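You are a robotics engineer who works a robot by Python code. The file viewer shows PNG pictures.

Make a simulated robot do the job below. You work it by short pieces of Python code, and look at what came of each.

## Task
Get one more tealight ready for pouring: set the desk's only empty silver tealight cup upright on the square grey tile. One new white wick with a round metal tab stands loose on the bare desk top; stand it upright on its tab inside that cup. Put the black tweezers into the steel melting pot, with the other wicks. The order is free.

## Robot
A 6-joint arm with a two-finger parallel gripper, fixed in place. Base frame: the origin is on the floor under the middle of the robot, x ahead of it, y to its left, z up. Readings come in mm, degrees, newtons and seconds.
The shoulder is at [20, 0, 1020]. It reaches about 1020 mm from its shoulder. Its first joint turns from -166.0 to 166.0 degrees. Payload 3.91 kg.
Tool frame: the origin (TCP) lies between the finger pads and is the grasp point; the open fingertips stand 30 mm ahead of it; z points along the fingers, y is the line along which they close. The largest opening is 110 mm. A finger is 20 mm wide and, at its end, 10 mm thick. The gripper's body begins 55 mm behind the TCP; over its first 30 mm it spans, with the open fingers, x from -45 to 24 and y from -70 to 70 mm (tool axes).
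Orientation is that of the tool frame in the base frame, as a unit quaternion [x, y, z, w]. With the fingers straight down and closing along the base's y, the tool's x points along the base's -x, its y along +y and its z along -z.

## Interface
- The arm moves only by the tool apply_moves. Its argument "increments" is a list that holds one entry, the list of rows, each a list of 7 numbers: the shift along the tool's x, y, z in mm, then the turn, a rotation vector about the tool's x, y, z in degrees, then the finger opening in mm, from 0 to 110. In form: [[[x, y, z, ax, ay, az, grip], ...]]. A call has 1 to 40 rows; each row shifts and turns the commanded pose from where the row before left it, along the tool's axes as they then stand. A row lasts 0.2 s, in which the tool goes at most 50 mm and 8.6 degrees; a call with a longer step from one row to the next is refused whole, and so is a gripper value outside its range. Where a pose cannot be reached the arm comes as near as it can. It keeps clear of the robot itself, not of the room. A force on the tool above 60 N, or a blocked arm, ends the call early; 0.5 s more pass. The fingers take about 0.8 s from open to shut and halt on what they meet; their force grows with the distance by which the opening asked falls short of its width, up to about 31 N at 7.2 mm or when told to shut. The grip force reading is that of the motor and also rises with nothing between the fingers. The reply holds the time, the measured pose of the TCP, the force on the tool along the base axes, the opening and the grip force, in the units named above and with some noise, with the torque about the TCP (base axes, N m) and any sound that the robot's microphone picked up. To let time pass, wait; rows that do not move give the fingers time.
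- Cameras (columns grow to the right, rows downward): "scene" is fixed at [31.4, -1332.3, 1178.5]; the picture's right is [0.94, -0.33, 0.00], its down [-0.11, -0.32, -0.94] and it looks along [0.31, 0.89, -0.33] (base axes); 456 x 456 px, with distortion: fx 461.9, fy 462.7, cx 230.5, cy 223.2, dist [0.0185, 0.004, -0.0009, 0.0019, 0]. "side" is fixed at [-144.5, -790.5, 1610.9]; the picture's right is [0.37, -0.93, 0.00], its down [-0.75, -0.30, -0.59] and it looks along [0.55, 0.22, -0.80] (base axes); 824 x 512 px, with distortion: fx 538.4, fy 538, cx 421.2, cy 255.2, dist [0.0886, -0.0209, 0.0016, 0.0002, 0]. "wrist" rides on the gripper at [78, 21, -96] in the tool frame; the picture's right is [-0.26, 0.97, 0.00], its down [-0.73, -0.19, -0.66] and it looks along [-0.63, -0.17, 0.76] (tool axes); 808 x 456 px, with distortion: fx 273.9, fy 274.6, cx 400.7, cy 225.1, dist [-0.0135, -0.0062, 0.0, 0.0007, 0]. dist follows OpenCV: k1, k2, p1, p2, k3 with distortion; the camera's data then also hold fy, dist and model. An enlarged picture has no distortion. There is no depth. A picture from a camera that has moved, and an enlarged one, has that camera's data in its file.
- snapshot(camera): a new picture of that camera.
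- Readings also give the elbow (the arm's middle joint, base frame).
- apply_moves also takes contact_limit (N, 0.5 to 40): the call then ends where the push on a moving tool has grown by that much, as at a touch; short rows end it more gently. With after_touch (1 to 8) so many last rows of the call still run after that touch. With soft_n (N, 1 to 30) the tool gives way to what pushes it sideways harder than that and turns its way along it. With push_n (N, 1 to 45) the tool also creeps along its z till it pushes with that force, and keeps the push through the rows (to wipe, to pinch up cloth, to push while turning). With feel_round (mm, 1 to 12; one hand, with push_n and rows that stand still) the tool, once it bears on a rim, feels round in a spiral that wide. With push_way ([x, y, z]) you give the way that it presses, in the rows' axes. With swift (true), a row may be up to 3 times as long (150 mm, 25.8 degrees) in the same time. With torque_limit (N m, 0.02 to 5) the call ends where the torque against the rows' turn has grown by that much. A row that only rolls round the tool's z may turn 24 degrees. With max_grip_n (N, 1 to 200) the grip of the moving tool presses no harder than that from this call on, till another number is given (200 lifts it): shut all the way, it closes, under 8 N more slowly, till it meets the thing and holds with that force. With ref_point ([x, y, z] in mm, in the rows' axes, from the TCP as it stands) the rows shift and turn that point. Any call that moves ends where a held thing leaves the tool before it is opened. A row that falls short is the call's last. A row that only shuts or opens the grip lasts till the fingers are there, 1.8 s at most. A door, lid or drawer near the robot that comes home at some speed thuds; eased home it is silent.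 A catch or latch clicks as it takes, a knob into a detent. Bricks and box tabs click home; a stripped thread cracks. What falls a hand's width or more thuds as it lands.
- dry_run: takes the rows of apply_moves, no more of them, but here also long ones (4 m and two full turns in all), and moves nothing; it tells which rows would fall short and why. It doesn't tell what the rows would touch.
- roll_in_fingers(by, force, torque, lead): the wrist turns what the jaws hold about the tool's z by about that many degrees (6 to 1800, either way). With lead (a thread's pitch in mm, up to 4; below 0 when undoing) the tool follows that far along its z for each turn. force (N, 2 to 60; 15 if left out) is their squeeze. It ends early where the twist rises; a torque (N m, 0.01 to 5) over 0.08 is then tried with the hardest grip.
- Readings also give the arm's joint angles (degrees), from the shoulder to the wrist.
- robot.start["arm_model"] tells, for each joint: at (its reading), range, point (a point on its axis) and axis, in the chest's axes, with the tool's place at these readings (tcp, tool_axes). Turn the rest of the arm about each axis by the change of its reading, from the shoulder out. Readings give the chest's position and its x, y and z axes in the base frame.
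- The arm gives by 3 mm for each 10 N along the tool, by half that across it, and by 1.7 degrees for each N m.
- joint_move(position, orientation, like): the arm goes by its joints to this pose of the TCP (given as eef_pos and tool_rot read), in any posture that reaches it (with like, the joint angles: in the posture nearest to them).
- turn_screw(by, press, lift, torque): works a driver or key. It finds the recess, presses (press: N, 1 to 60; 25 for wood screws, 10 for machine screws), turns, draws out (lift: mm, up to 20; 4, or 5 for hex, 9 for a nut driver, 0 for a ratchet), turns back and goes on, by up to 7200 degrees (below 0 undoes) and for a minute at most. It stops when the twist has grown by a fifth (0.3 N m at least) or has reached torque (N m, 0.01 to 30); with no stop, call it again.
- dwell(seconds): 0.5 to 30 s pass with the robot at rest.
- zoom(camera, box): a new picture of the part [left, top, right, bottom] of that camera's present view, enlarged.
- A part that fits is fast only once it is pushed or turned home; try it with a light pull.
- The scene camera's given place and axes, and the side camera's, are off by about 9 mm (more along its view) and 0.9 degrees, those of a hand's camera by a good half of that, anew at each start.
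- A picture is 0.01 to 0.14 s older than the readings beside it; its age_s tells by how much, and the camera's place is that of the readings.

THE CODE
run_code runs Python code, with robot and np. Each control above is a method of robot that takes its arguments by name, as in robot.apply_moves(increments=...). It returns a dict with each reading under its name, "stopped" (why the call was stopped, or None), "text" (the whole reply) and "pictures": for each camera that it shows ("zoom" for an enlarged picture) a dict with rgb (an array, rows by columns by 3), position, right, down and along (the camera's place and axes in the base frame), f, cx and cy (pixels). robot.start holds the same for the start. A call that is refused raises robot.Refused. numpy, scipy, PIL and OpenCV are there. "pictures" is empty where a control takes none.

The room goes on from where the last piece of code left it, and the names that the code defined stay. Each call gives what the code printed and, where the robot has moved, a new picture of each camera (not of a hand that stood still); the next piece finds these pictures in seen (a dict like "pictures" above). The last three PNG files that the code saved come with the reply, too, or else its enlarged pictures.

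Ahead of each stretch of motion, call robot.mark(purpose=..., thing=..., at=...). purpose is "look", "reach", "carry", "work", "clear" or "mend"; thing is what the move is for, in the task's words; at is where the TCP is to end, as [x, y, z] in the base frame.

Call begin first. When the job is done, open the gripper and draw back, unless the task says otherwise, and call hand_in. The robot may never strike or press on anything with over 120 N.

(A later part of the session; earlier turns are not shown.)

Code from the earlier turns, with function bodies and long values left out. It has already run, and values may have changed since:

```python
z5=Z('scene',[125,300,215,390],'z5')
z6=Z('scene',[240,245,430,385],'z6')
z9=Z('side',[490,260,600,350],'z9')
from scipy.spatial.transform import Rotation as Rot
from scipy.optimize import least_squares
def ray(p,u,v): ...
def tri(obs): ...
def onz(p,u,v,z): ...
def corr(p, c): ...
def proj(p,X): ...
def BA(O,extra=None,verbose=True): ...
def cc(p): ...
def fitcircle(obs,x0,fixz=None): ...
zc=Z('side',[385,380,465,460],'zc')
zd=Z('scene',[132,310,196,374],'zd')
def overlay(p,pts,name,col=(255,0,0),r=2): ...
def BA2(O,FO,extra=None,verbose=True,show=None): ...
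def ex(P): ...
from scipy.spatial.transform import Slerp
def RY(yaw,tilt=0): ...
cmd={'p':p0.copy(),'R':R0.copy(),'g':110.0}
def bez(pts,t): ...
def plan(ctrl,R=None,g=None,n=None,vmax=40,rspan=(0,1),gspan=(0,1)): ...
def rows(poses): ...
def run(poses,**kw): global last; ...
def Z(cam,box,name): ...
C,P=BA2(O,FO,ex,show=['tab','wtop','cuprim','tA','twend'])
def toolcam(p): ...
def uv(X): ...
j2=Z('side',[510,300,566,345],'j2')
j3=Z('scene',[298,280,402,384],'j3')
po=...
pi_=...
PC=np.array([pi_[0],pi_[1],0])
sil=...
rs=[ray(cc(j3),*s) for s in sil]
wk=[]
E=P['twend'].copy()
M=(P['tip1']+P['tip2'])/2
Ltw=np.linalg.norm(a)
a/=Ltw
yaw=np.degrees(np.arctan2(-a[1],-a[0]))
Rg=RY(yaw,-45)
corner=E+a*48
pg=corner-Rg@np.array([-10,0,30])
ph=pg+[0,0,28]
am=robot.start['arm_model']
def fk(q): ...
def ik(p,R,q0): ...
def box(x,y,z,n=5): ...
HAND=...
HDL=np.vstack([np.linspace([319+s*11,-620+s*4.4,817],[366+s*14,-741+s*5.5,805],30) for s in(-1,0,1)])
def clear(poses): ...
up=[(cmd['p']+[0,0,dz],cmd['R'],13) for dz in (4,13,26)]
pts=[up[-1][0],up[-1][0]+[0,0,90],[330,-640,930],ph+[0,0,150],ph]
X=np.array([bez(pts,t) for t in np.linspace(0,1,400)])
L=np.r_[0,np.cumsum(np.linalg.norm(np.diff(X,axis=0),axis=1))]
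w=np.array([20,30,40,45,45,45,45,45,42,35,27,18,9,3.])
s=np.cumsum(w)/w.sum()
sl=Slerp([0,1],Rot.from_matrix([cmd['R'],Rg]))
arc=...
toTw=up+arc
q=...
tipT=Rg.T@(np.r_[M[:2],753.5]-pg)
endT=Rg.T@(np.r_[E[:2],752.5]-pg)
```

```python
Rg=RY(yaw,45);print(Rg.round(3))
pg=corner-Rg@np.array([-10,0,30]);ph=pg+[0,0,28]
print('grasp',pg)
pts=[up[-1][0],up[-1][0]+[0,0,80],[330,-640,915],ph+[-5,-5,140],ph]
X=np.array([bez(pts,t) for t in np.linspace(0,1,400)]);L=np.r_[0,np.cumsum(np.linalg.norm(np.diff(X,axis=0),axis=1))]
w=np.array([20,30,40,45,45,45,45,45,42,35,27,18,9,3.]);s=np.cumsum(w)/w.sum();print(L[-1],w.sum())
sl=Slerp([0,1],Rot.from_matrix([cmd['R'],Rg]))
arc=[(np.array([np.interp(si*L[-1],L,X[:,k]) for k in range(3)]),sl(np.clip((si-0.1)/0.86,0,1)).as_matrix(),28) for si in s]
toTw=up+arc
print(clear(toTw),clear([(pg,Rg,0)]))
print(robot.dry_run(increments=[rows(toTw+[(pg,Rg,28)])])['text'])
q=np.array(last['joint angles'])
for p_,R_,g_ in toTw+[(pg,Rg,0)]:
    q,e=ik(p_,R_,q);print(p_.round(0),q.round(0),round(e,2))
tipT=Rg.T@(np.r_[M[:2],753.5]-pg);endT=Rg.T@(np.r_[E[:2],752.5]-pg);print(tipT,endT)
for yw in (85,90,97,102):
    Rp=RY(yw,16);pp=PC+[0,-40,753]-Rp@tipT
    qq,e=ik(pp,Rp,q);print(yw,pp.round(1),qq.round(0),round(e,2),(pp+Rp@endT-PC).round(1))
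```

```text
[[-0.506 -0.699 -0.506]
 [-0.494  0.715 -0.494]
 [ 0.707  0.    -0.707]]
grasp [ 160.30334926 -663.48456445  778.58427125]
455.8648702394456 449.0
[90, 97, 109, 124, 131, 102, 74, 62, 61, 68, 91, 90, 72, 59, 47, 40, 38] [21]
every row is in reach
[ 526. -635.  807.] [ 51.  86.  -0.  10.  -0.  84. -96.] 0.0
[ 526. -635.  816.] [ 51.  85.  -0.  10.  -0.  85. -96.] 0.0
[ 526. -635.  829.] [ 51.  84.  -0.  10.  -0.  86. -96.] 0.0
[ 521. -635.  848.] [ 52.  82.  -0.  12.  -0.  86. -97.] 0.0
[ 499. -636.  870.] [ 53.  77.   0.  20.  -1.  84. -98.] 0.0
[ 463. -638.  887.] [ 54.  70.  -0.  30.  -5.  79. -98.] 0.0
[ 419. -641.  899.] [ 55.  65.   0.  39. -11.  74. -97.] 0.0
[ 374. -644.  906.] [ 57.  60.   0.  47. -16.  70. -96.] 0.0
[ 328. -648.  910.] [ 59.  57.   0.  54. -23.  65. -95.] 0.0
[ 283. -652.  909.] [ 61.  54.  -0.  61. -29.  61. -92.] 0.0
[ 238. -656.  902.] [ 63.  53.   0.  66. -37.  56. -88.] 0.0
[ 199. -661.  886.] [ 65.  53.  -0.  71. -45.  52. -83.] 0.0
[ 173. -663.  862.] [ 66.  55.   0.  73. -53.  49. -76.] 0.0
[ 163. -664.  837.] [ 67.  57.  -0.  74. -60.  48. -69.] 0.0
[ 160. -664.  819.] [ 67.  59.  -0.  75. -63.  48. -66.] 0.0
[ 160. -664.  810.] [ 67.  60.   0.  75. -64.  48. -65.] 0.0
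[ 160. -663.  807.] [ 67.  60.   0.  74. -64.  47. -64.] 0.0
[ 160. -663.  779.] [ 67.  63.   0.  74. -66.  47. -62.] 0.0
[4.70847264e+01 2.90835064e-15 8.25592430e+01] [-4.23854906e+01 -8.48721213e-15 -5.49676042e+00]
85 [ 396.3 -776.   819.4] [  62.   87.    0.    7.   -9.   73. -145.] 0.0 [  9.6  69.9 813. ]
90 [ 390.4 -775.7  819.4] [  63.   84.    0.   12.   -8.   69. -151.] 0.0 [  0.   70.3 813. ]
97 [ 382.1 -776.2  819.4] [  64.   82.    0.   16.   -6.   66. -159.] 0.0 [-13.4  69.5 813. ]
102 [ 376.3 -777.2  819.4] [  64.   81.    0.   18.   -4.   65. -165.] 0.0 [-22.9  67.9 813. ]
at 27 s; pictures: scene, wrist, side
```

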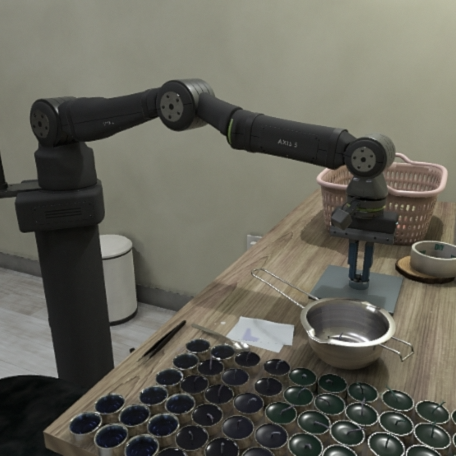

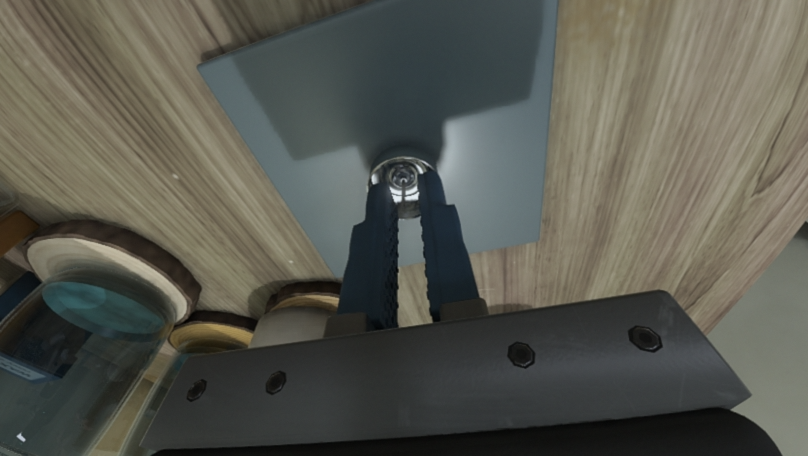

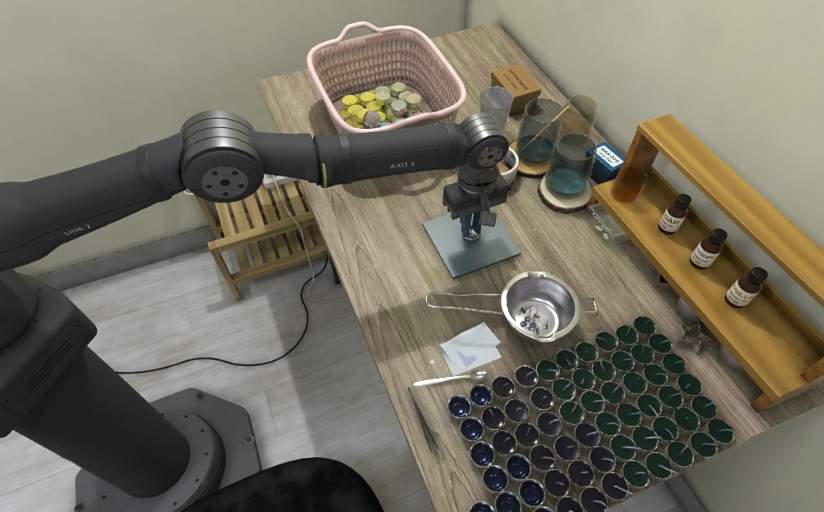

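```python
robot.mark(purpose='reach',thing='black tweezers',at=[float(x) for x in pg.round(1)])
r=run(toTw,max_grip_n=20)
k1=Z('wrist',[230,20,570,260],'k1')
k3=Z('scene',[120,220,290,390],'k3')
k2=Z('side',[370,270,530,470],'k2')
```

```text
time: 30.6
eef_pos: [159.6, -665.9, 807.2]
tool_rot: [-0.35, 0.856, -0.144, -0.352]
ft_force: [-0.2, 0.8, -1.4]
wrist_torque: [0.0, -0.02, -0.02]
gripper_width: 28.2
gripper_force: 0.0
joint angles: [66.8, 60.2, 0.0, 74.4, -63.5, 47.1, -65.0]
elbow: [159.1, -318.7, 1257.4]
joints allow a turn about the tool's z of: [230.0, -100.0]
chest position: [-0.9, 0.3, 1019.9]
chest axes: [[1.0, 0.0, 0.0], [0.0, 1.0, 0.0], [0.0, 0.0, 1.0]]
cmd [ 160.3 -663.5  806.6] rot err [ 0.11 -0.29 -0.1 ]
at 31 s; pictures: scene, wrist, side, k1.png, k3.png, k2.png
```

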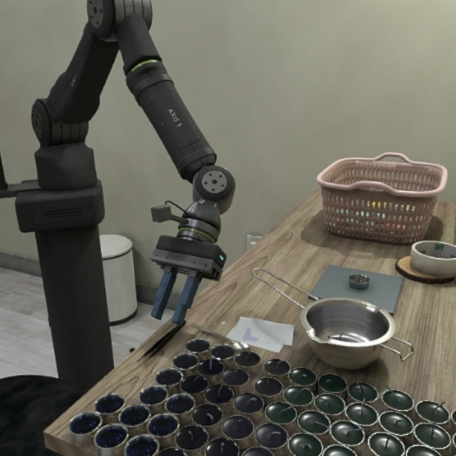

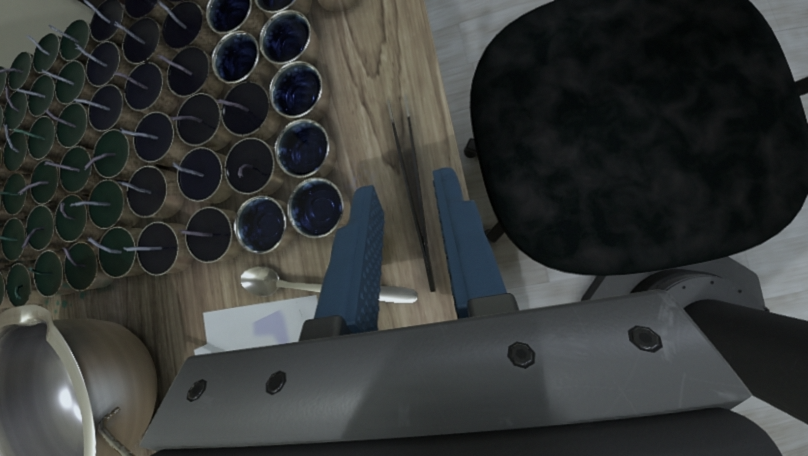

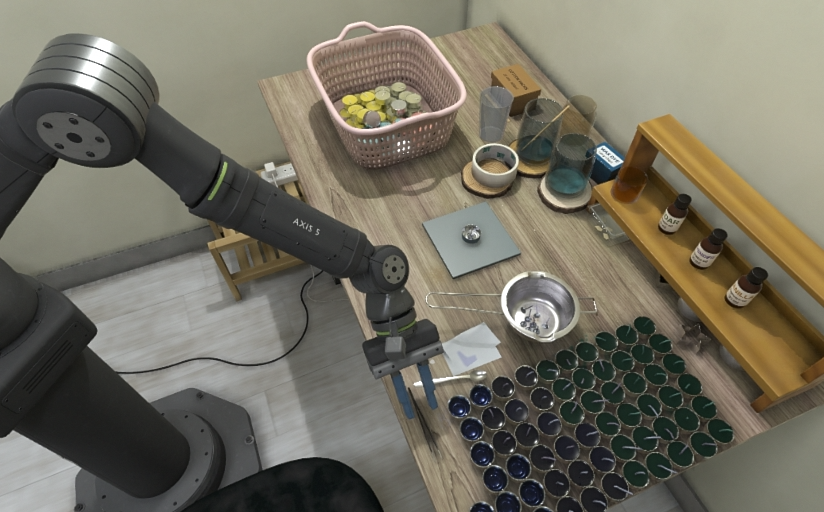

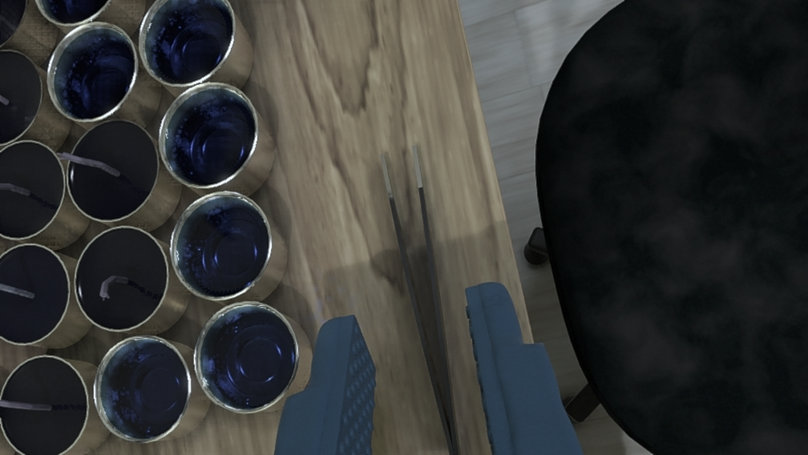

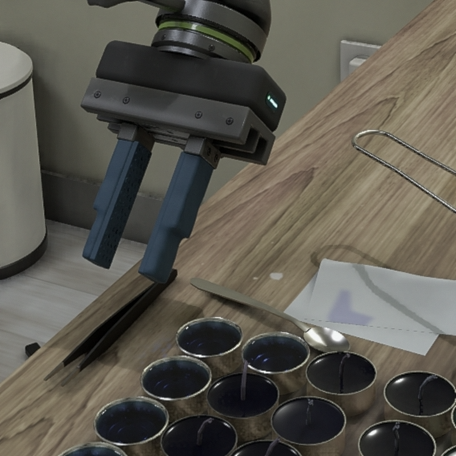

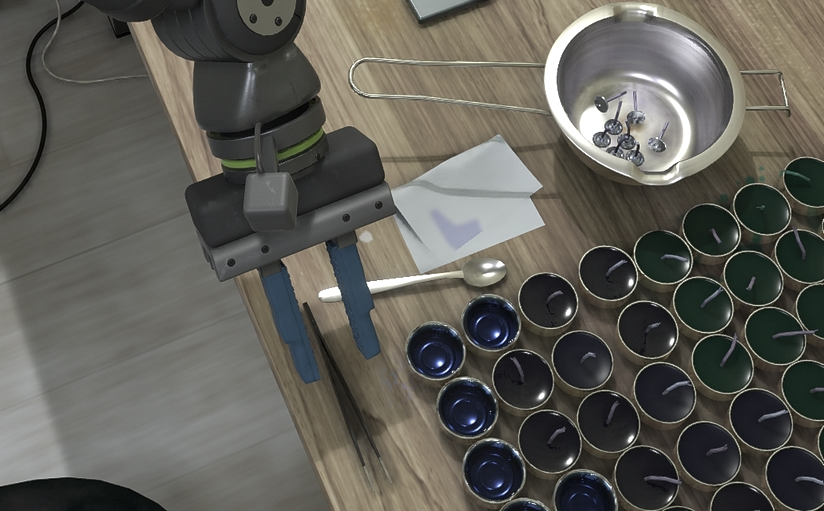

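```python
l1=Z('wrist',[350,90,480,310],'l1')
l3=Z('scene',[132,295,202,365],'l3')
l2=Z('side',[385,380,465,460],'l2')
```

```text
at 31 s; pictures: l1.png, l3.png, l2.png
```

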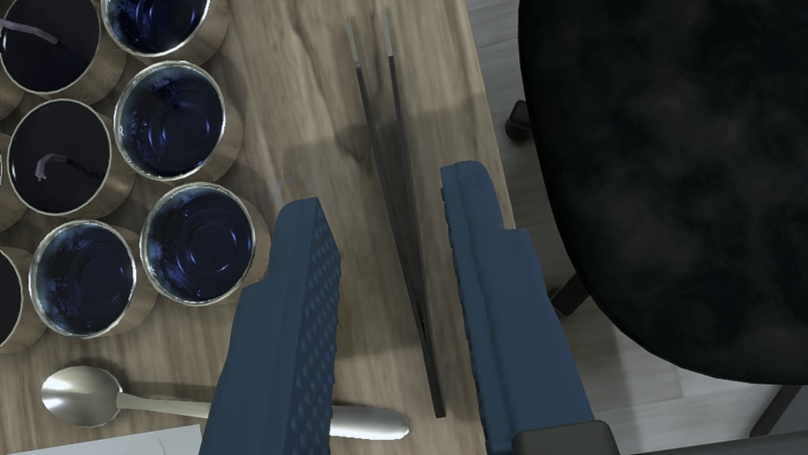

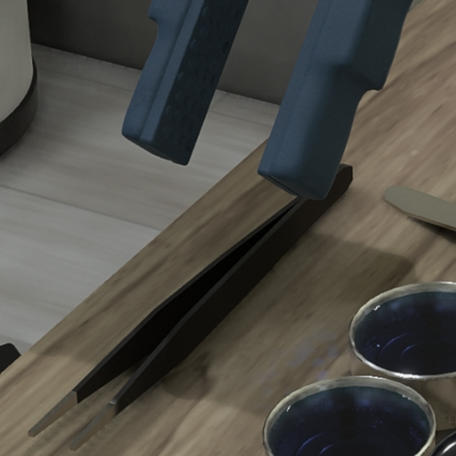

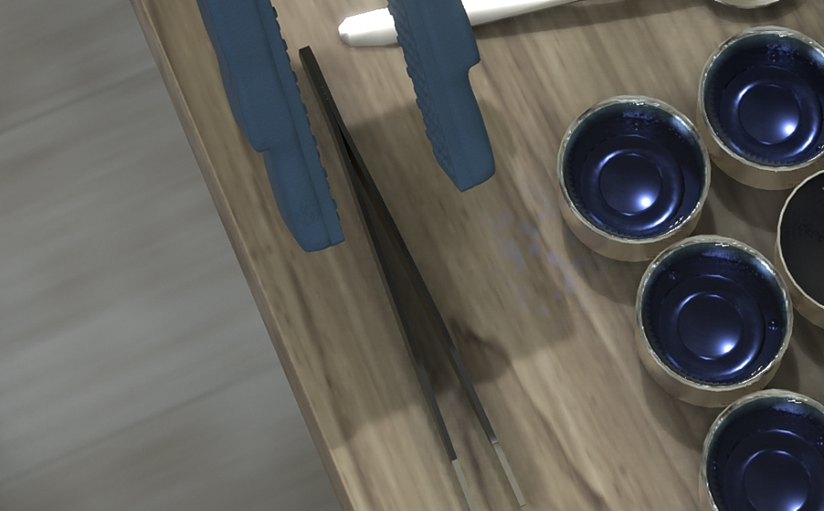

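```python
Rm=Rot.from_quat(r['tool_rot']).as_matrix()
fa,e=tri([(cc(l3),152,143),(cc(l2),343,241)]);fb,e2=tri([(cc(l3),257,172),(cc(l2),461,191)])
print(fa,e,fb,e2,np.linalg.norm(fa-fb))
pt=(fa+fb)/2-Rm@[9.5,0,29.8];print('tcp by fixed cams',pt,'cmd',cmd['p'],'read',r['eef_pos'])
def camat(p,t,R):
    q=toolcam(p);q['position']=t+R@q['position']
    for k in('right','down','along'): q[k]=R@q[k]
    return q
w_=camat(l1,pt,Rm)
for n,a1_,a2_,a3_ in [('end',(441,417),(305,48),(347,165)),('j1',(391,56),(455,459),(74,391)),('j2',(358,67),(494,441),(112,403))]:
    X,e=tri([(cc(l2),*a2_),(cc(l3),*a3_)]);Y=onz(w_,*a1_,X[2]);print(n,uv(X),uv(Y),e)
print('tcp',uv(pt),uv(cmd['p']))
# tweezers side profile in their own vertical plane
nrm=np.array([-a[1],a[0],0])
for u_,v_,off in [(385,75,1.5),(385,91,1.5),(300,148,2.5),(300,190,2.5),(200,247,4.5),(200,290,4.5),(128,333,6),(128,347,6)]:
    o,d=ray(cc(zd),u_,v_);X=o+d*((E+nrm*off-o)@nrm)/(d@nrm);print(round((X-E)@a,1),round(X[2],1))
print('candle rim',fitcircle([(cc(zc),[(557,165),(711,172),(630,95),(640,244)]),(cc(z5),[(305,232),(433,232),(372,194),(365,272)])],[182,-732,764,19])[0])
```

```text
[ 129.74480449 -673.6151308   790.83757321] [0.2, 0.2] [ 150.90522964 -695.37048525  791.06863102] [0.1, 0.1] 30.349834063482522
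tcp by fixed cams [ 160.09897023 -665.07181742  805.4481323 ] cmd [ 160.30334926 -663.48456445  806.58427125] read [159.6, -665.9, 807.2]
end [-322.6  583.6  754.7] [-322.4  583.2  754.7] [0.1, 0.1]
j1 [-431.9  576.5  753.9] [-431.4  575.9  753.9] [0.1, 0.1]
j2 [-431.7  586.9  753.7] [-431.   586.5  753.7] [0.1, 0.1]
tcp [-357.1  583.5  805.4] [-355.8  582.5  806.6]
-0.4 753.9
-0.1 749.8
37.6 756.2
38.6 745.7
80.0 756.5
81.1 746.3
108.7 753.5
109.0 750.3
candle rim [ 182.31 -729.99  762.29   19.15]
at 31 s; pictures: none, as the robot has not moved
```

```python
pg2=pg+[-0.5,0.5,-0.8]
robot.mark(purpose='reach',thing='black tweezers',at=[float(x) for x in pg2.round(1)])
r=run(plan([pg2],None,16,n=6,gspan=(0,0.05)),contact_limit=3)
if not r['stopped']:
    r=run([(cmd['p'],cmd['R'],0)],max_grip_n=15)
m1=Z('wrist',[320,90,500,330],'m1')
m3=Z('scene',[132,300,207,375],'m3')
m2=Z('side',[385,375,470,460],'m2')
```

```text
time: 32.4
eef_pos: [158.4, -662.9, 778.6]
tool_rot: [-0.35, 0.856, -0.144, -0.352]
ft_force: [0.3, 0.4, -0.5]
wrist_torque: [0.0, -0.01, -0.02]
gripper_width: 16.3
gripper_force: 0.0
joint angles: [66.7, 63.0, 0.0, 74.1, -65.6, 46.0, -61.8]
elbow: [164.2, -332.8, 1238.7]
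joints allow a turn about the tool's z of: [230.0, -110.0]
chest position: [-0.9, 0.3, 1019.9]
chest axes: [[1.0, 0.0, 0.0], [0.0, 1.0, 0.0], [0.0, 0.0, 1.0]]
cmd [ 159.8 -663.   777.8] rot err [ 0.11 -0.29 -0.1 ]
time: 33.3
eef_pos: [158.4, -662.9, 778.5]
tool_rot: [-0.35, 0.856, -0.144, -0.352]
ft_force: [-0.6, 0.0, 0.5]
mean force: [0.21, -0.17, 0.15]
wrist_torque: [0.0, -0.04, 0.03]
gripper_width: 2.6
gripper_force: 12.6
joint angles: [66.7, 63.0, 0.0, 74.1, -65.6, 46.0, -61.8]
elbow: [164.2, -332.8, 1238.7]
joints allow a turn about the tool's z of: [230.0, -110.0]
chest position: [-0.9, 0.3, 1019.9]
chest axes: [[1.0, 0.0, 0.0], [0.0, 1.0, 0.0], [0.0, 0.0, 1.0]]
cmd [ 159.8 -663.   777.8] rot err [ 0.11 -0.29 -0.1 ]
at 33 s; pictures: scene, wrist, side, m1.png, m3.png, m2.png
```

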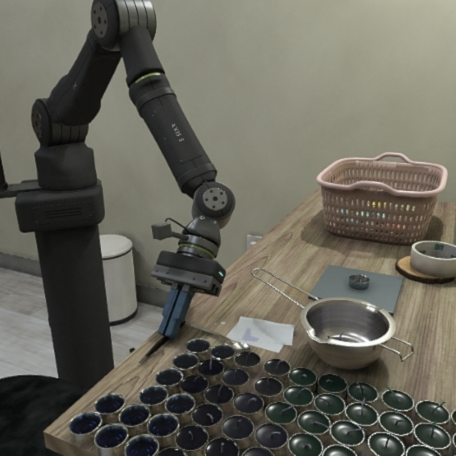

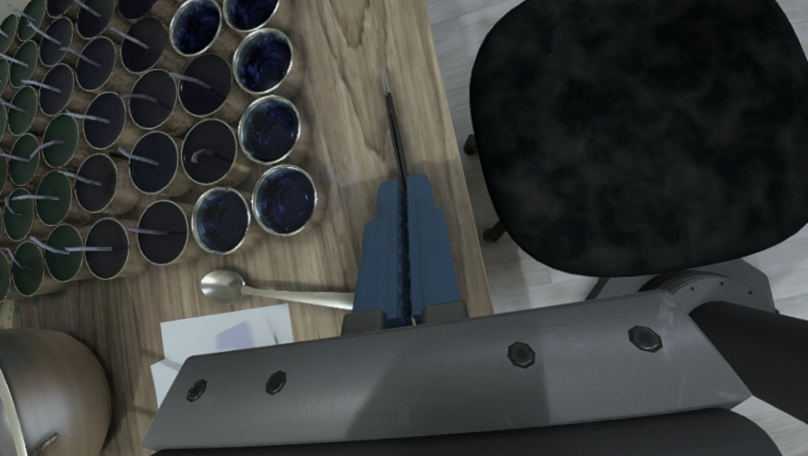

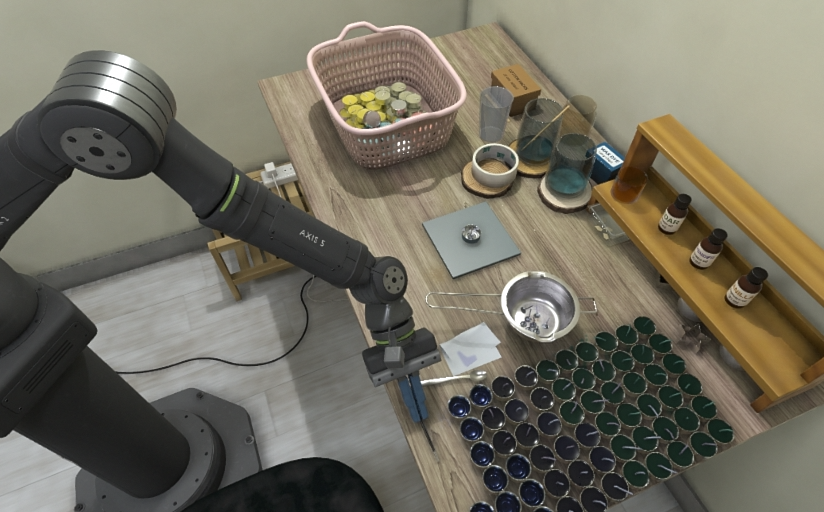

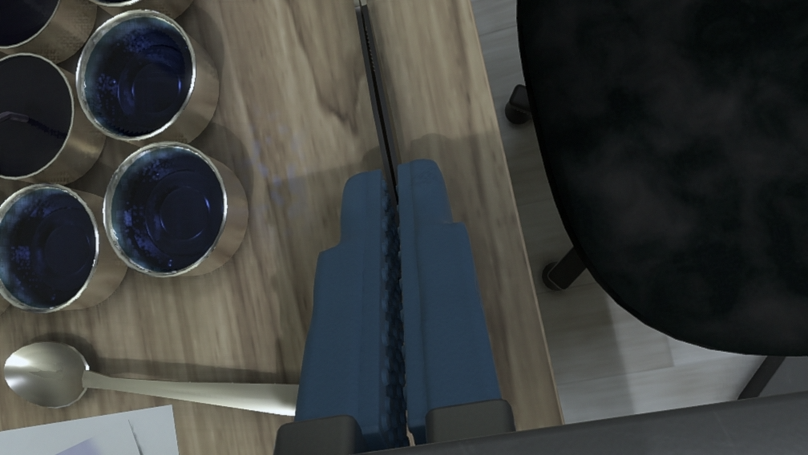

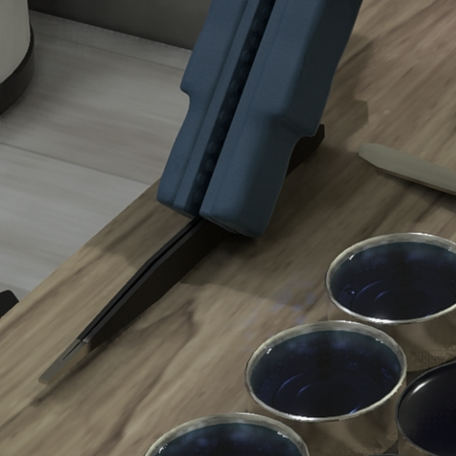

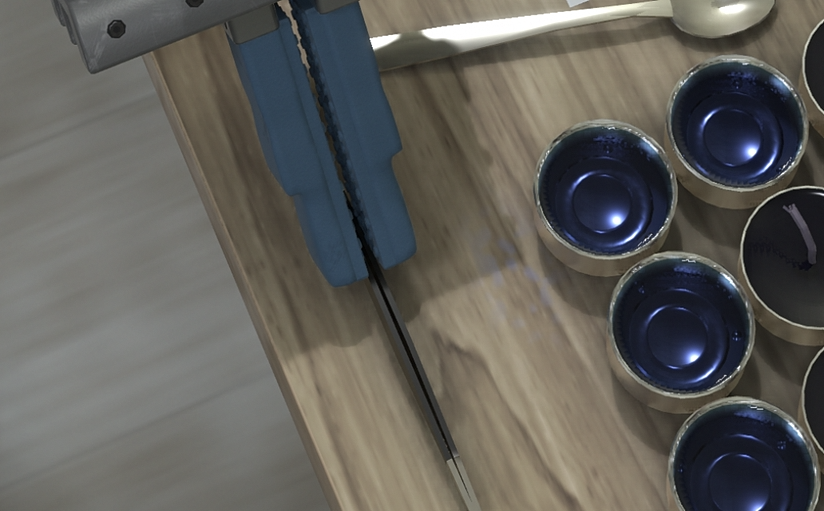

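```python
Rm=Rot.from_quat(r['tool_rot']).as_matrix()
fa,e=tri([(cc(m3),187,211),(cc(m2),368,277)]);fb,e2=tri([(cc(m3),199,215),(cc(m2),384,270)])
pt=(fa+fb)/2-Rm@[9.5,0,29.8];print(pt,e,e2)
J,e=tri([(cc(m3),83,339),(cc(m2),453,458)]);print(uv(J),e)
o,d=ray(cc(m3),40,379);Tp=o+d*((J-o)@nrm)/(d@nrm);print('tip',uv(Tp))
o,d=ray(cc(m3),324,131);En=o+d*((E+nrm*1.5-o)@nrm)/(d@nrm);print('end',uv(En))
tipT=Rm.T@(Tp-pt);endT=Rm.T@(En-pt);print(tipT,endT)
tipT[1]=0;endT[1]=0
Rp=RY(97,16);pp=PC+[0,-39,752]-Rp@tipT;hov=pp+[0,0,62]
ps=plan([cmd['p']+[-5,-5,110],cmd['p']+[40,-20,165],hov+[-25,15,50],hov],Rp,None,n=17,rspan=(0.14,0.97))
RIM=np.array([PC+[64*np.cos(t),64*np.sin(t),806] for t in np.linspace(0,6.28,90)])
TW=np.linspace(tipT,endT,20)
print(clear(ps))
print([int(np.min(np.linalg.norm((p+TW@R.T)[:,None]-np.vstack([RIM,HDL])[None],axis=2))) for p,R,g in ps])
print([(p+R@tipT).round(0).tolist() for p,R,g in ps])
print(np.abs(np.array(rows(ps))).max(0))
print(robot.dry_run(increments=[rows(ps+[(pp,Rp,0)])])['text'])
q=np.array(last['joint angles'])
for p_,R_,g_ in ps+[(pp,Rp,0)]:
    q,e=ik(p_,R_,q);print(p_.round(0),q.round(0),round(e,2))
```

```text
[ 159.49445684 -662.35412103  775.46528603] [0.3, 0.3] [0.0, 0.0]
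[-432.4  580.8  754.2] [0.3, 0.3]
tip [-449.2  580.6  753.8]
end [-324.   584.4  753.3]
[51.28237044 -0.35523662 81.23314544] [-38.02489746  -2.95453548  -6.4907566 ]
[22, 28, 38, 51, 63, 75, 91, 106, 98, 87, 79, 73, 68, 62, 56, 51, 49]
[139, 136, 131, 125, 121, 117, 112, 108, 105, 96, 69, 50, 41, 38, 33, 28, 26]
[[93.0, -729.0, 760.0], [92.0, -729.0, 770.0], [93.0, -730.0, 785.0], [95.0, -732.0, 805.0], [106.0, -739.0, 824.0], [124.0, -749.0, 843.0], [150.0, -761.0, 858.0], [182.0, -774.0, 868.0], [217.0, -787.0, 871.0], [253.0, -800.0, 869.0], [287.0, -812.0, 864.0], [318.0, -821.0, 856.0], [345.0, -829.0, 846.0], [367.0, -835.0, 835.0], [382.0, -839.0, 824.0], [389.0, -842.0, 817.0], [390.0, -843.0, 814.0]]
[14.79547361 29.59526467 19.50438118  2.86733912  2.85759813  4.86777587
  0.        ]
every row is in reach
[ 160. -663.  781.] [ 67.  63.  -0.  74. -66.  47. -62.] 0.0
[ 159. -664.  791.] [ 67.  62.   0.  74. -65.  47. -63.] 0.0
[ 160. -665.  806.] [ 67.  60.  -0.  74. -64.  47. -64.] 0.0
[ 162. -667.  826.] [ 66.  59.  -0.  74. -62.  48. -67.] 0.0
[ 168. -670.  849.] [ 67.  56.   0.  74. -58.  46. -75.] 0.0
[ 180. -676.  872.] [ 67.  54.   0.  73. -53.  45. -85.] 0.0
[ 198. -684.  892.] [ 67.  53.  -0.  71. -46.  45. -96.] 0.0
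[ 223. -695.  906.] [  66.   53.   -0.   66.  -39.   46. -108.] 0.0
[ 249. -708.  914.] [  66.   54.   -0.   61.  -32.   48. -118.] 0.0
[ 276. -720.  917.] [  65.   57.    0.   55.  -26.   51. -128.] 0.0
[ 303. -732.  916.] [  65.   60.   -0.   49.  -20.   54. -137.] 0.0
[ 326. -744.  912.] [  64.   63.    0.   42.  -15.   57. -144.] 0.0
[ 347. -754.  905.] [  64.   67.   -0.   35.  -11.   61. -151.] 0.0
[ 363. -762.  897.] [  64.   71.    0.   28.   -8.   65. -155.] 0.0
[ 374. -767.  888.] [  64.   75.   -0.   22.   -6.   68. -159.] 0.0
[ 380. -771.  881.] [  64.   77.   -0.   19.   -6.   69. -159.] 0.0
[ 382. -772.  878.] [  64.   77.   -0.   18.   -6.   70. -159.] 0.0
[ 382. -772.  816.] [  64.   81.   -0.   19.   -6.   65. -159.] 0.0
at 33 s; pictures: scene, wrist, side
```

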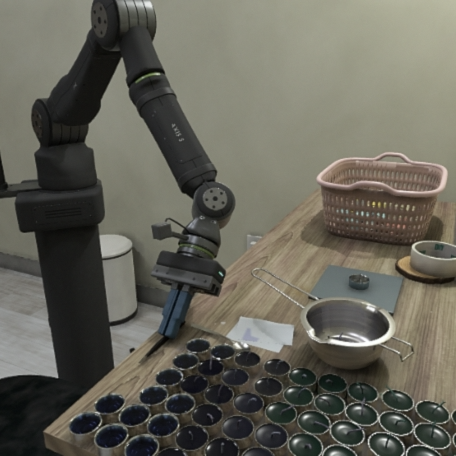

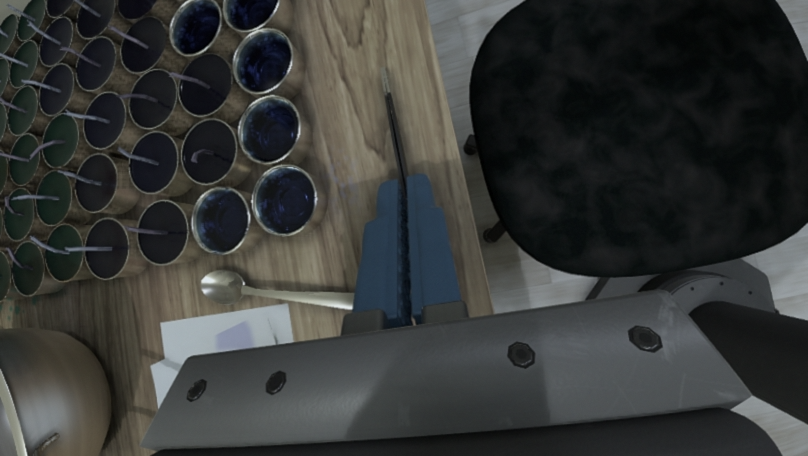

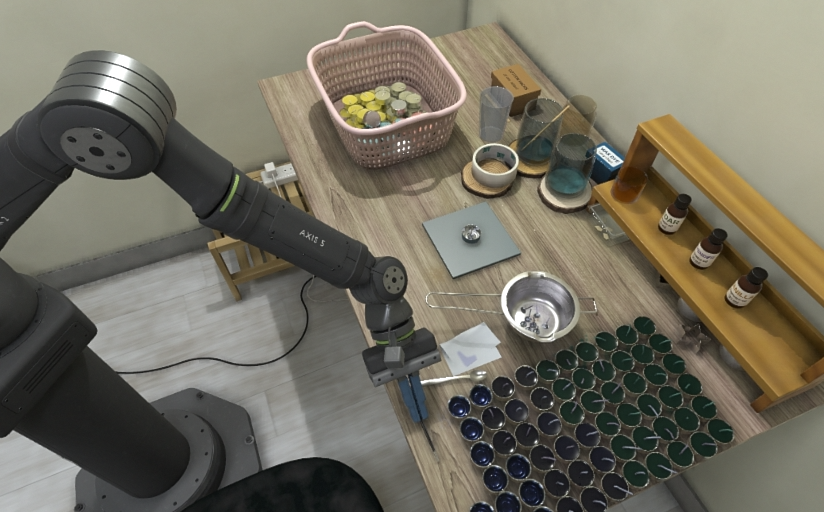

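```python
robot.mark(purpose='carry',thing='black tweezers',at=[float(x) for x in pp.round(1)])
r=run(ps)
n1=Z('wrist',[260,10,560,250],'n1')
n3=Z('scene',[290,250,410,370],'n3')
n2=Z('side',[480,250,600,350],'n2')
```

```text
time: 37.2
eef_pos: [380.0, -770.8, 878.9]
tool_rot: [0.741, -0.657, 0.104, 0.091]
ft_force: [-0.1, 0.1, -0.8]
wrist_torque: [-0.02, 0.0, -0.03]
gripper_width: 2.6
gripper_force: 16.3
joint angles: [63.7, 76.8, 0.0, 18.8, -5.6, 69.3, -159.2]
elbow: [197.3, -359.1, 1142.4]
joints allow a turn about the tool's z of: [330.0, -10.0]
chest position: [-0.9, 0.3, 1019.9]
chest axes: [[1.0, 0.0, 0.0], [0.0, 1.0, 0.0], [0.0, 0.0, 1.0]]
cmd [ 381.7 -771.6  878. ] rot err [ 0.07 -0.11  0.13]
at 37 s; pictures: scene, wrist, side, n1.png, n3.png, n2.png
```

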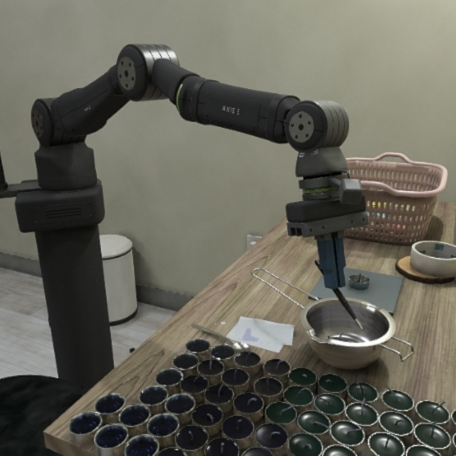

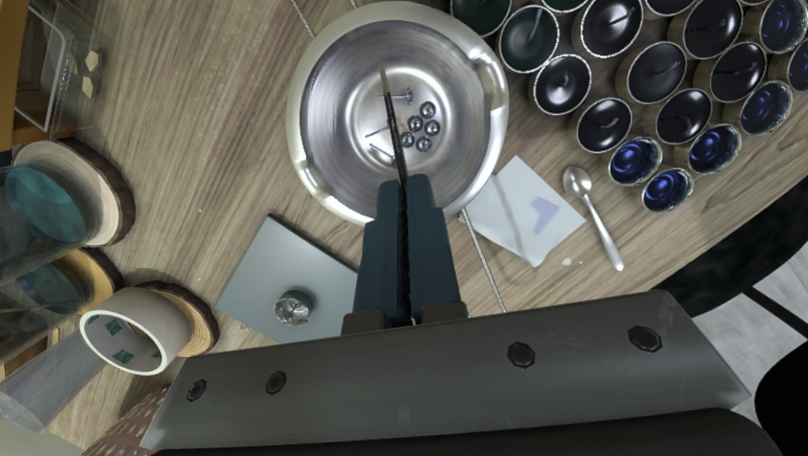

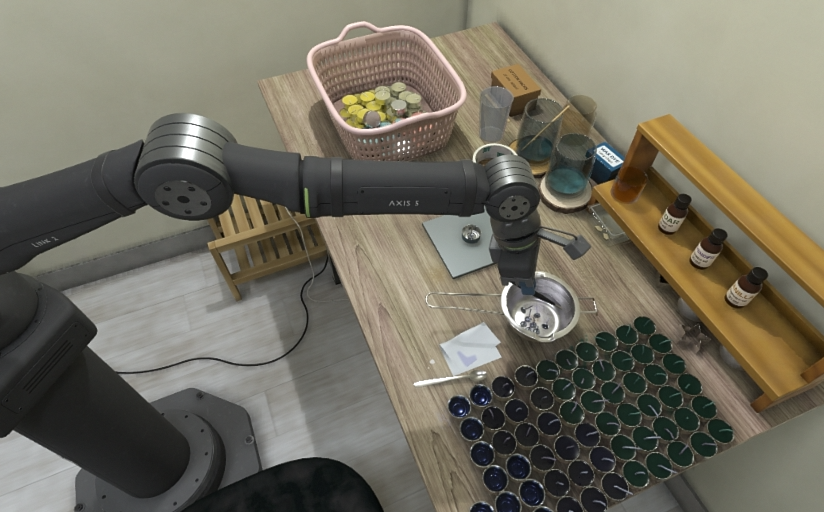

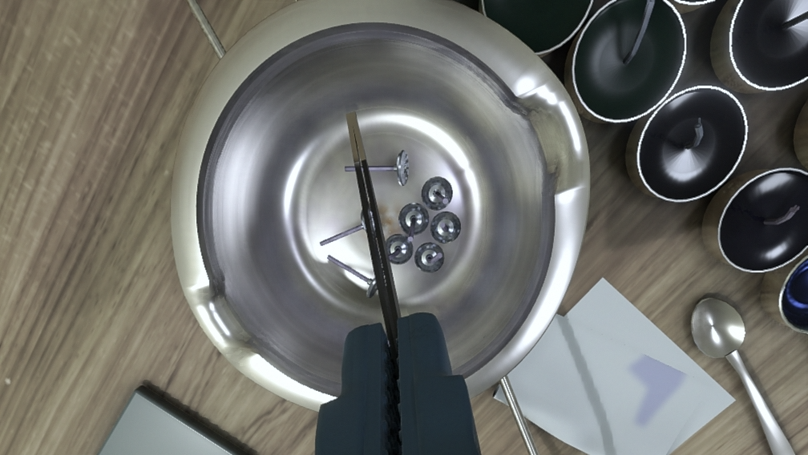

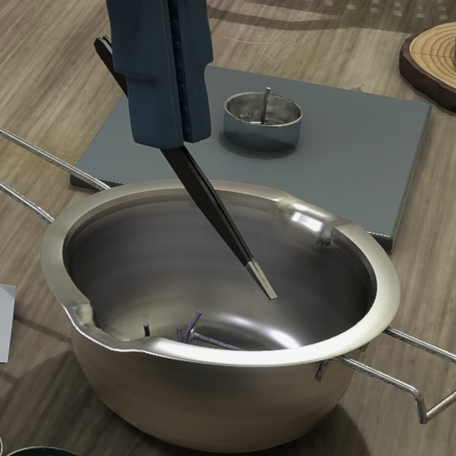

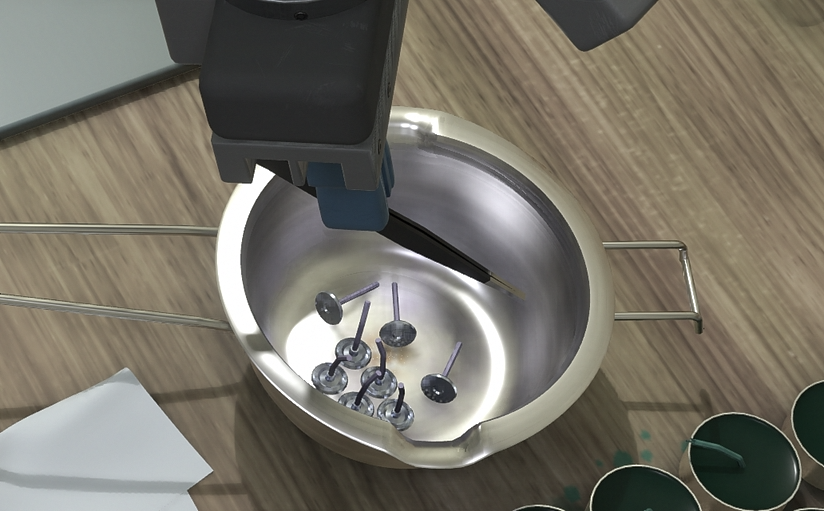

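```python
Rm=Rot.from_quat(r['tool_rot']).as_matrix()
o1=Z('wrist',[345,55,460,180],'o1')
w_=camat(n1,cmd['p'],Rm)
Tp,e=tri([(cc(n3),274,298),(cc(n2),524,296)]);print('tip',(Tp-PC).round(1),e,'pred',(cmd['p']+Rm@tipT-PC).round(1),'wrist',(onz(w_,351,112,Tp[2])-PC).round(1))
J,e=tri([(cc(n3),250,264),(cc(n2),489,278)]);print('J',(J-PC).round(1),e,(onz(w_,360,162,J[2]+1.5)-PC).round(1))
o,d=ray(cc(n3),98,40);n_=Rm[:,1];En=o+d*((J-o)@n_)/(d@n_);print('end',(En-PC).round(1),(cmd['p']+Rm@endT-PC).round(1),np.linalg.norm(En-Tp))
x,e=fitcircle([(w_,[(196,215),(225,110),(290,43),(380,22),(470,52),(552,240),(520,325),(300,378)])],[390,-803,805,58],fixz=805.6);print(x[:2]-PC[:2],x[3],e)
for a_,b_ in [((403,168),(438,388)),((346,169),(459,342)),((321,244),(395,283)),((329,257),(378,285)),((437,193),(395,414)),((414,218),(379,381)),((398,249),(353,352)),((429,257),(329,377))]:
    X,e=tri([(w_,*a_),(cc(n2),*b_)]);print((X-PC).round(1),e)
```

```text
tip [ 1.000e-01 -3.650e+01  8.125e+02] [0.4, 0.4] pred [ -0.  -38.9 813.9] wrist [  0.  -36.8 812.5]
J [ -2.3 -23.6 819.9] [0.4, 0.4] [ -1.5 -23.4 821.4]
end [-14.3  74.9 871.1] [-13.3  70.2 873.8] 126.66007167074082
[-0.24 -0.59] 58.41 [ 2.1 -1.3  0.4 -0.3 -0.  -0.1  0.7 -1.5]
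[-10.9 -20.2 757.6] [0.2, 0.2]
[ 12.2 -22.9 754.1] [0.1, 0.1]
[ 27.9   4.5 753.9] [0.3, 0.3]
[ 25.5  10.2 753. ] [0.5, 0.5]
[-23.4  -9.  752.5] [0.1, 0.1]
[-1.30e+01 -5.00e-01  7.53e+02] [0.0, 0.0]
[ -4.7  11.1 752.7] [0.1, 0.1]
[-17.6  16.3 752.5] [0.1, 0.1]
at 37 s; pictures: o1.png
```

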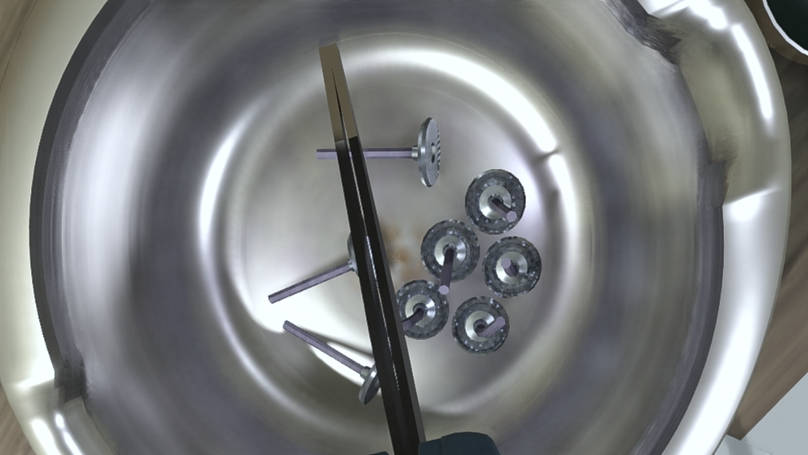

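```python
tipT2=cmd['R'].T@(Tp-cmd['p'])
Rp2=RY(97,15);pp2=PC+[0.2,-40,753.7]-Rp2@tipT2
ps=plan([pp2],Rp2,None,n=14)
print(pp2,ik(pp2,Rp2,np.array(last['joint angles'])),robot.dry_run(increments=[rows(ps)])['text'])
robot.mark(purpose='carry',thing='black tweezers',at=[float(x) for x in pp2.round(1)])
r=run(ps,contact_limit=1.5)
n1=Z('wrist',[290,30,530,230],'n1')
n3=Z('scene',[295,270,405,380],'n3')
n2=Z('side',[480,250,600,350],'n2')
```

```text
[ 381.93358207 -776.20979031  820.39086193] (array([ 6.38361204e+01,  8.31369545e+01,  6.42774134e-21,  1.43149221e+01,
       -5.24436525e+00,  6.84357220e+01, -1.59506945e+02]), np.float64(1.51883113388138e-10)) every row is in reach
time: 40.7
eef_pos: [381.4, -775.0, 824.4]
tool_rot: [0.742, -0.658, 0.098, 0.086]
ft_force: [0.8, -1.1, -0.2]
wrist_torque: [-0.03, 0.01, 0.0]
gripper_width: 2.6
gripper_force: 16.1
joint angles: [63.8, 82.6, 0.0, 14.9, -5.2, 68.4, -159.3]
elbow: [200.1, -368.7, 1103.3]
joints allow a turn about the tool's z of: [330.0, -10.0]
chest position: [-0.9, 0.3, 1019.9]
chest axes: [[1.0, 0.0, 0.0], [0.0, 1.0, 0.0], [0.0, 0.0, 1.0]]
stopped in row 14: the force on the tool changed by as much as was asked; the commanded pose now lies on the row's line, as far along as the tool got
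cmd [ 381.4 -775.   824.4] rot err [ 0.04 -0.02  0.14]
at 41 s; pictures: scene, wrist, side, n1.png, n3.png, n2.png
```

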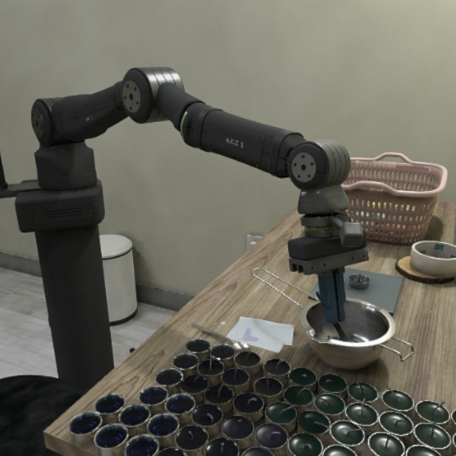

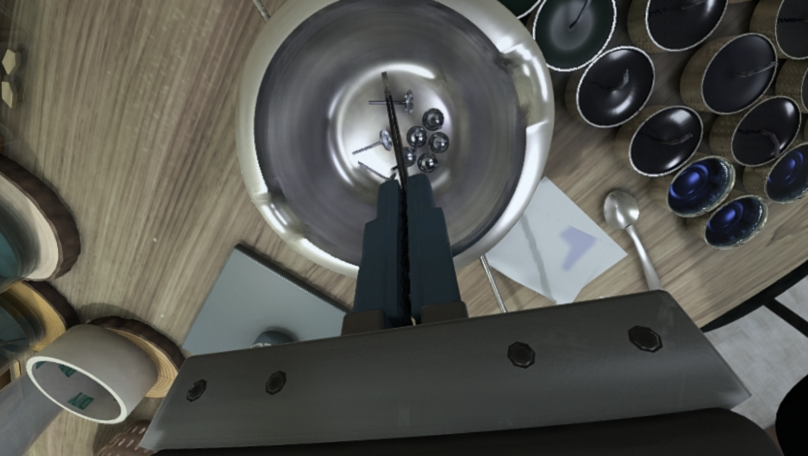

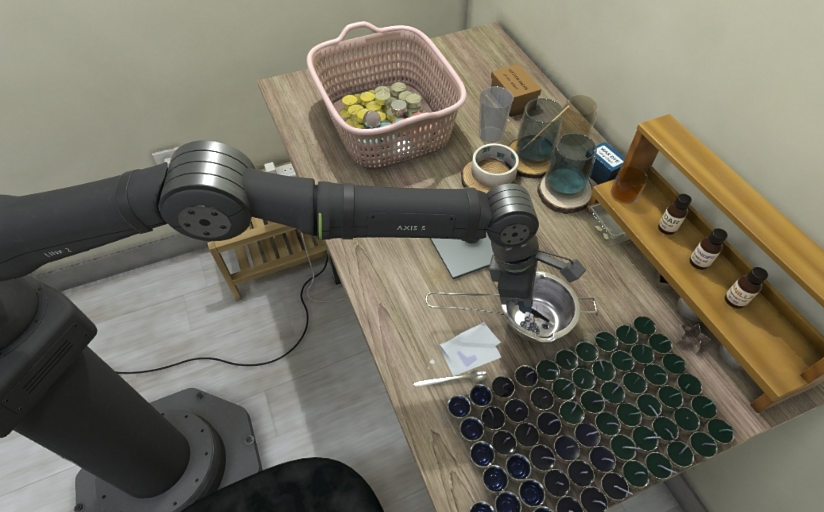

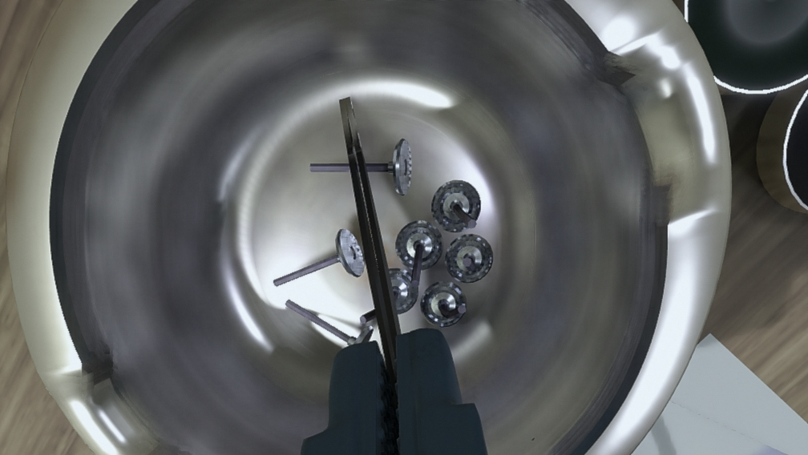

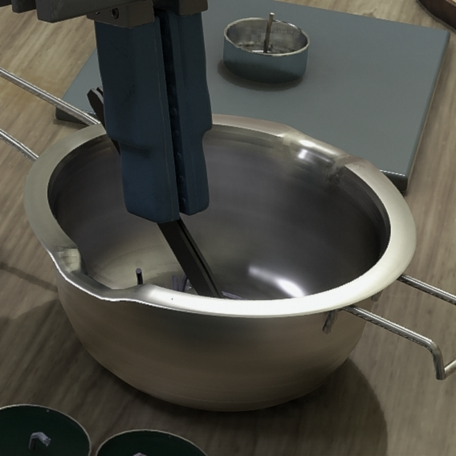

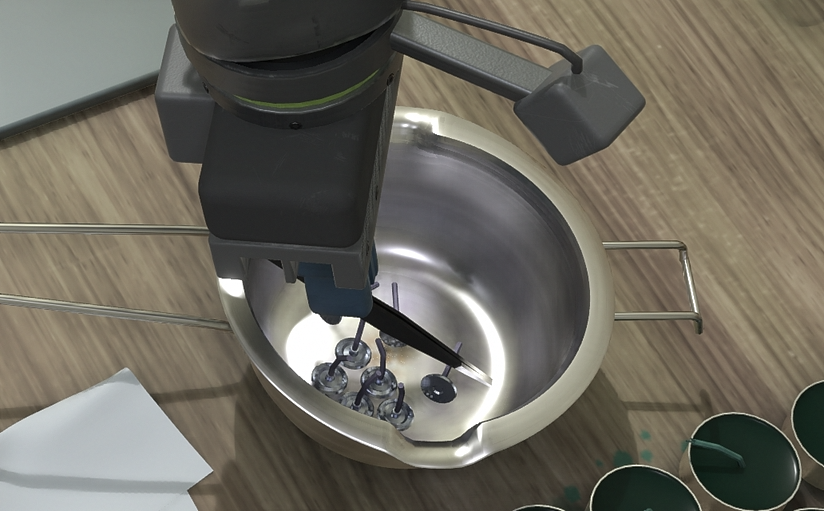

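```python
Rm=Rot.from_quat(r['tool_rot']).as_matrix()
cmd['p']=np.array([381.9,-775.9,823.7])
w_=camat(n1,cmd['p'],Rm)
Tp,e=tri([(w_,345,97),(cc(n2),491,383)]);print('tip',(Tp-PC).round(1),e)
for a_,b_ in [((402,167),(438,388)),((311,167),(459,342)),((456,206),(395,414)),((419,244),(379,381))]:
    X,e=tri([(w_,*a_),(cc(n2),*b_)]);print((X-PC).round(1),e)
for uv_ in [(91,91),(105,128),(118,150)]:
    o,d=ray(cc(n3),*uv_);n_=Rm[:,1];En=o+d*((Tp-o)@n_)/(d@n_);print('end',(En-PC).round(1),np.linalg.norm(En-Tp))
n4=Z('scene',[305,280,350,325],'n4')
```

```text
tip [-5.00e-01 -3.76e+01  7.55e+02] [0.3, 0.3]
[-12.6 -20.5 760.3] [0.3, 0.3]
[ 10.5 -23.3 756.6] [0.4, 0.4]
[-25.1  -9.3 755.2] [0.3, 0.3]
[-14.5  -0.9 755.2] [0.5, 0.5]
end [-13.3  67.9 819.8] 124.51647353011023
end [-12.1  58.2 808.8] 110.49049311917335
end [-11.1  49.7 803.7] 100.55621625332843
at 41 s; pictures: n4.png
```

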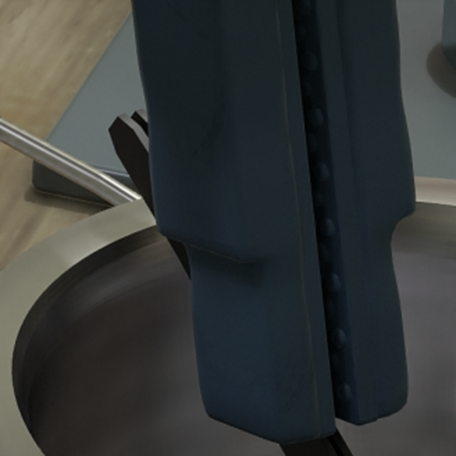

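```python
robot.mark(purpose='clear',thing='black tweezers',at=[340,-690,960])
r=run([(cmd['p'],cmd['R'],20)],max_grip_n=5)
n1=Z('wrist',[270,30,550,330],'n1')
n3=Z('scene',[295,270,405,380],'n3')
n2=Z('side',[480,250,600,350],'n2')
```

```text
time: 41.3
eef_pos: [381.9, -774.7, 823.8]
tool_rot: [0.742, -0.658, 0.098, 0.086]
ft_force: [-0.1, -0.3, -0.2]
mean force: [0.05, -0.45, 0.55]
wrist_torque: [0.03, -0.02, 0.0]
gripper_width: 19.7
gripper_force: 0.1
joint angles: [63.8, 82.3, 0.0, 15.5, -5.2, 68.1, -159.3]
elbow: [204.2, -369.7, 1105.2]
joints allow a turn about the tool's z of: [330.0, -10.0]
chest position: [-0.9, 0.3, 1019.9]
chest axes: [[1.0, 0.0, 0.0], [0.0, 1.0, 0.0], [0.0, 0.0, 1.0]]
cmd [ 381.9 -775.9  823.7] rot err [ 0.04 -0.02  0.14]
at 41 s; pictures: scene, wrist, side, n1.png, n3.png, n2.png
```

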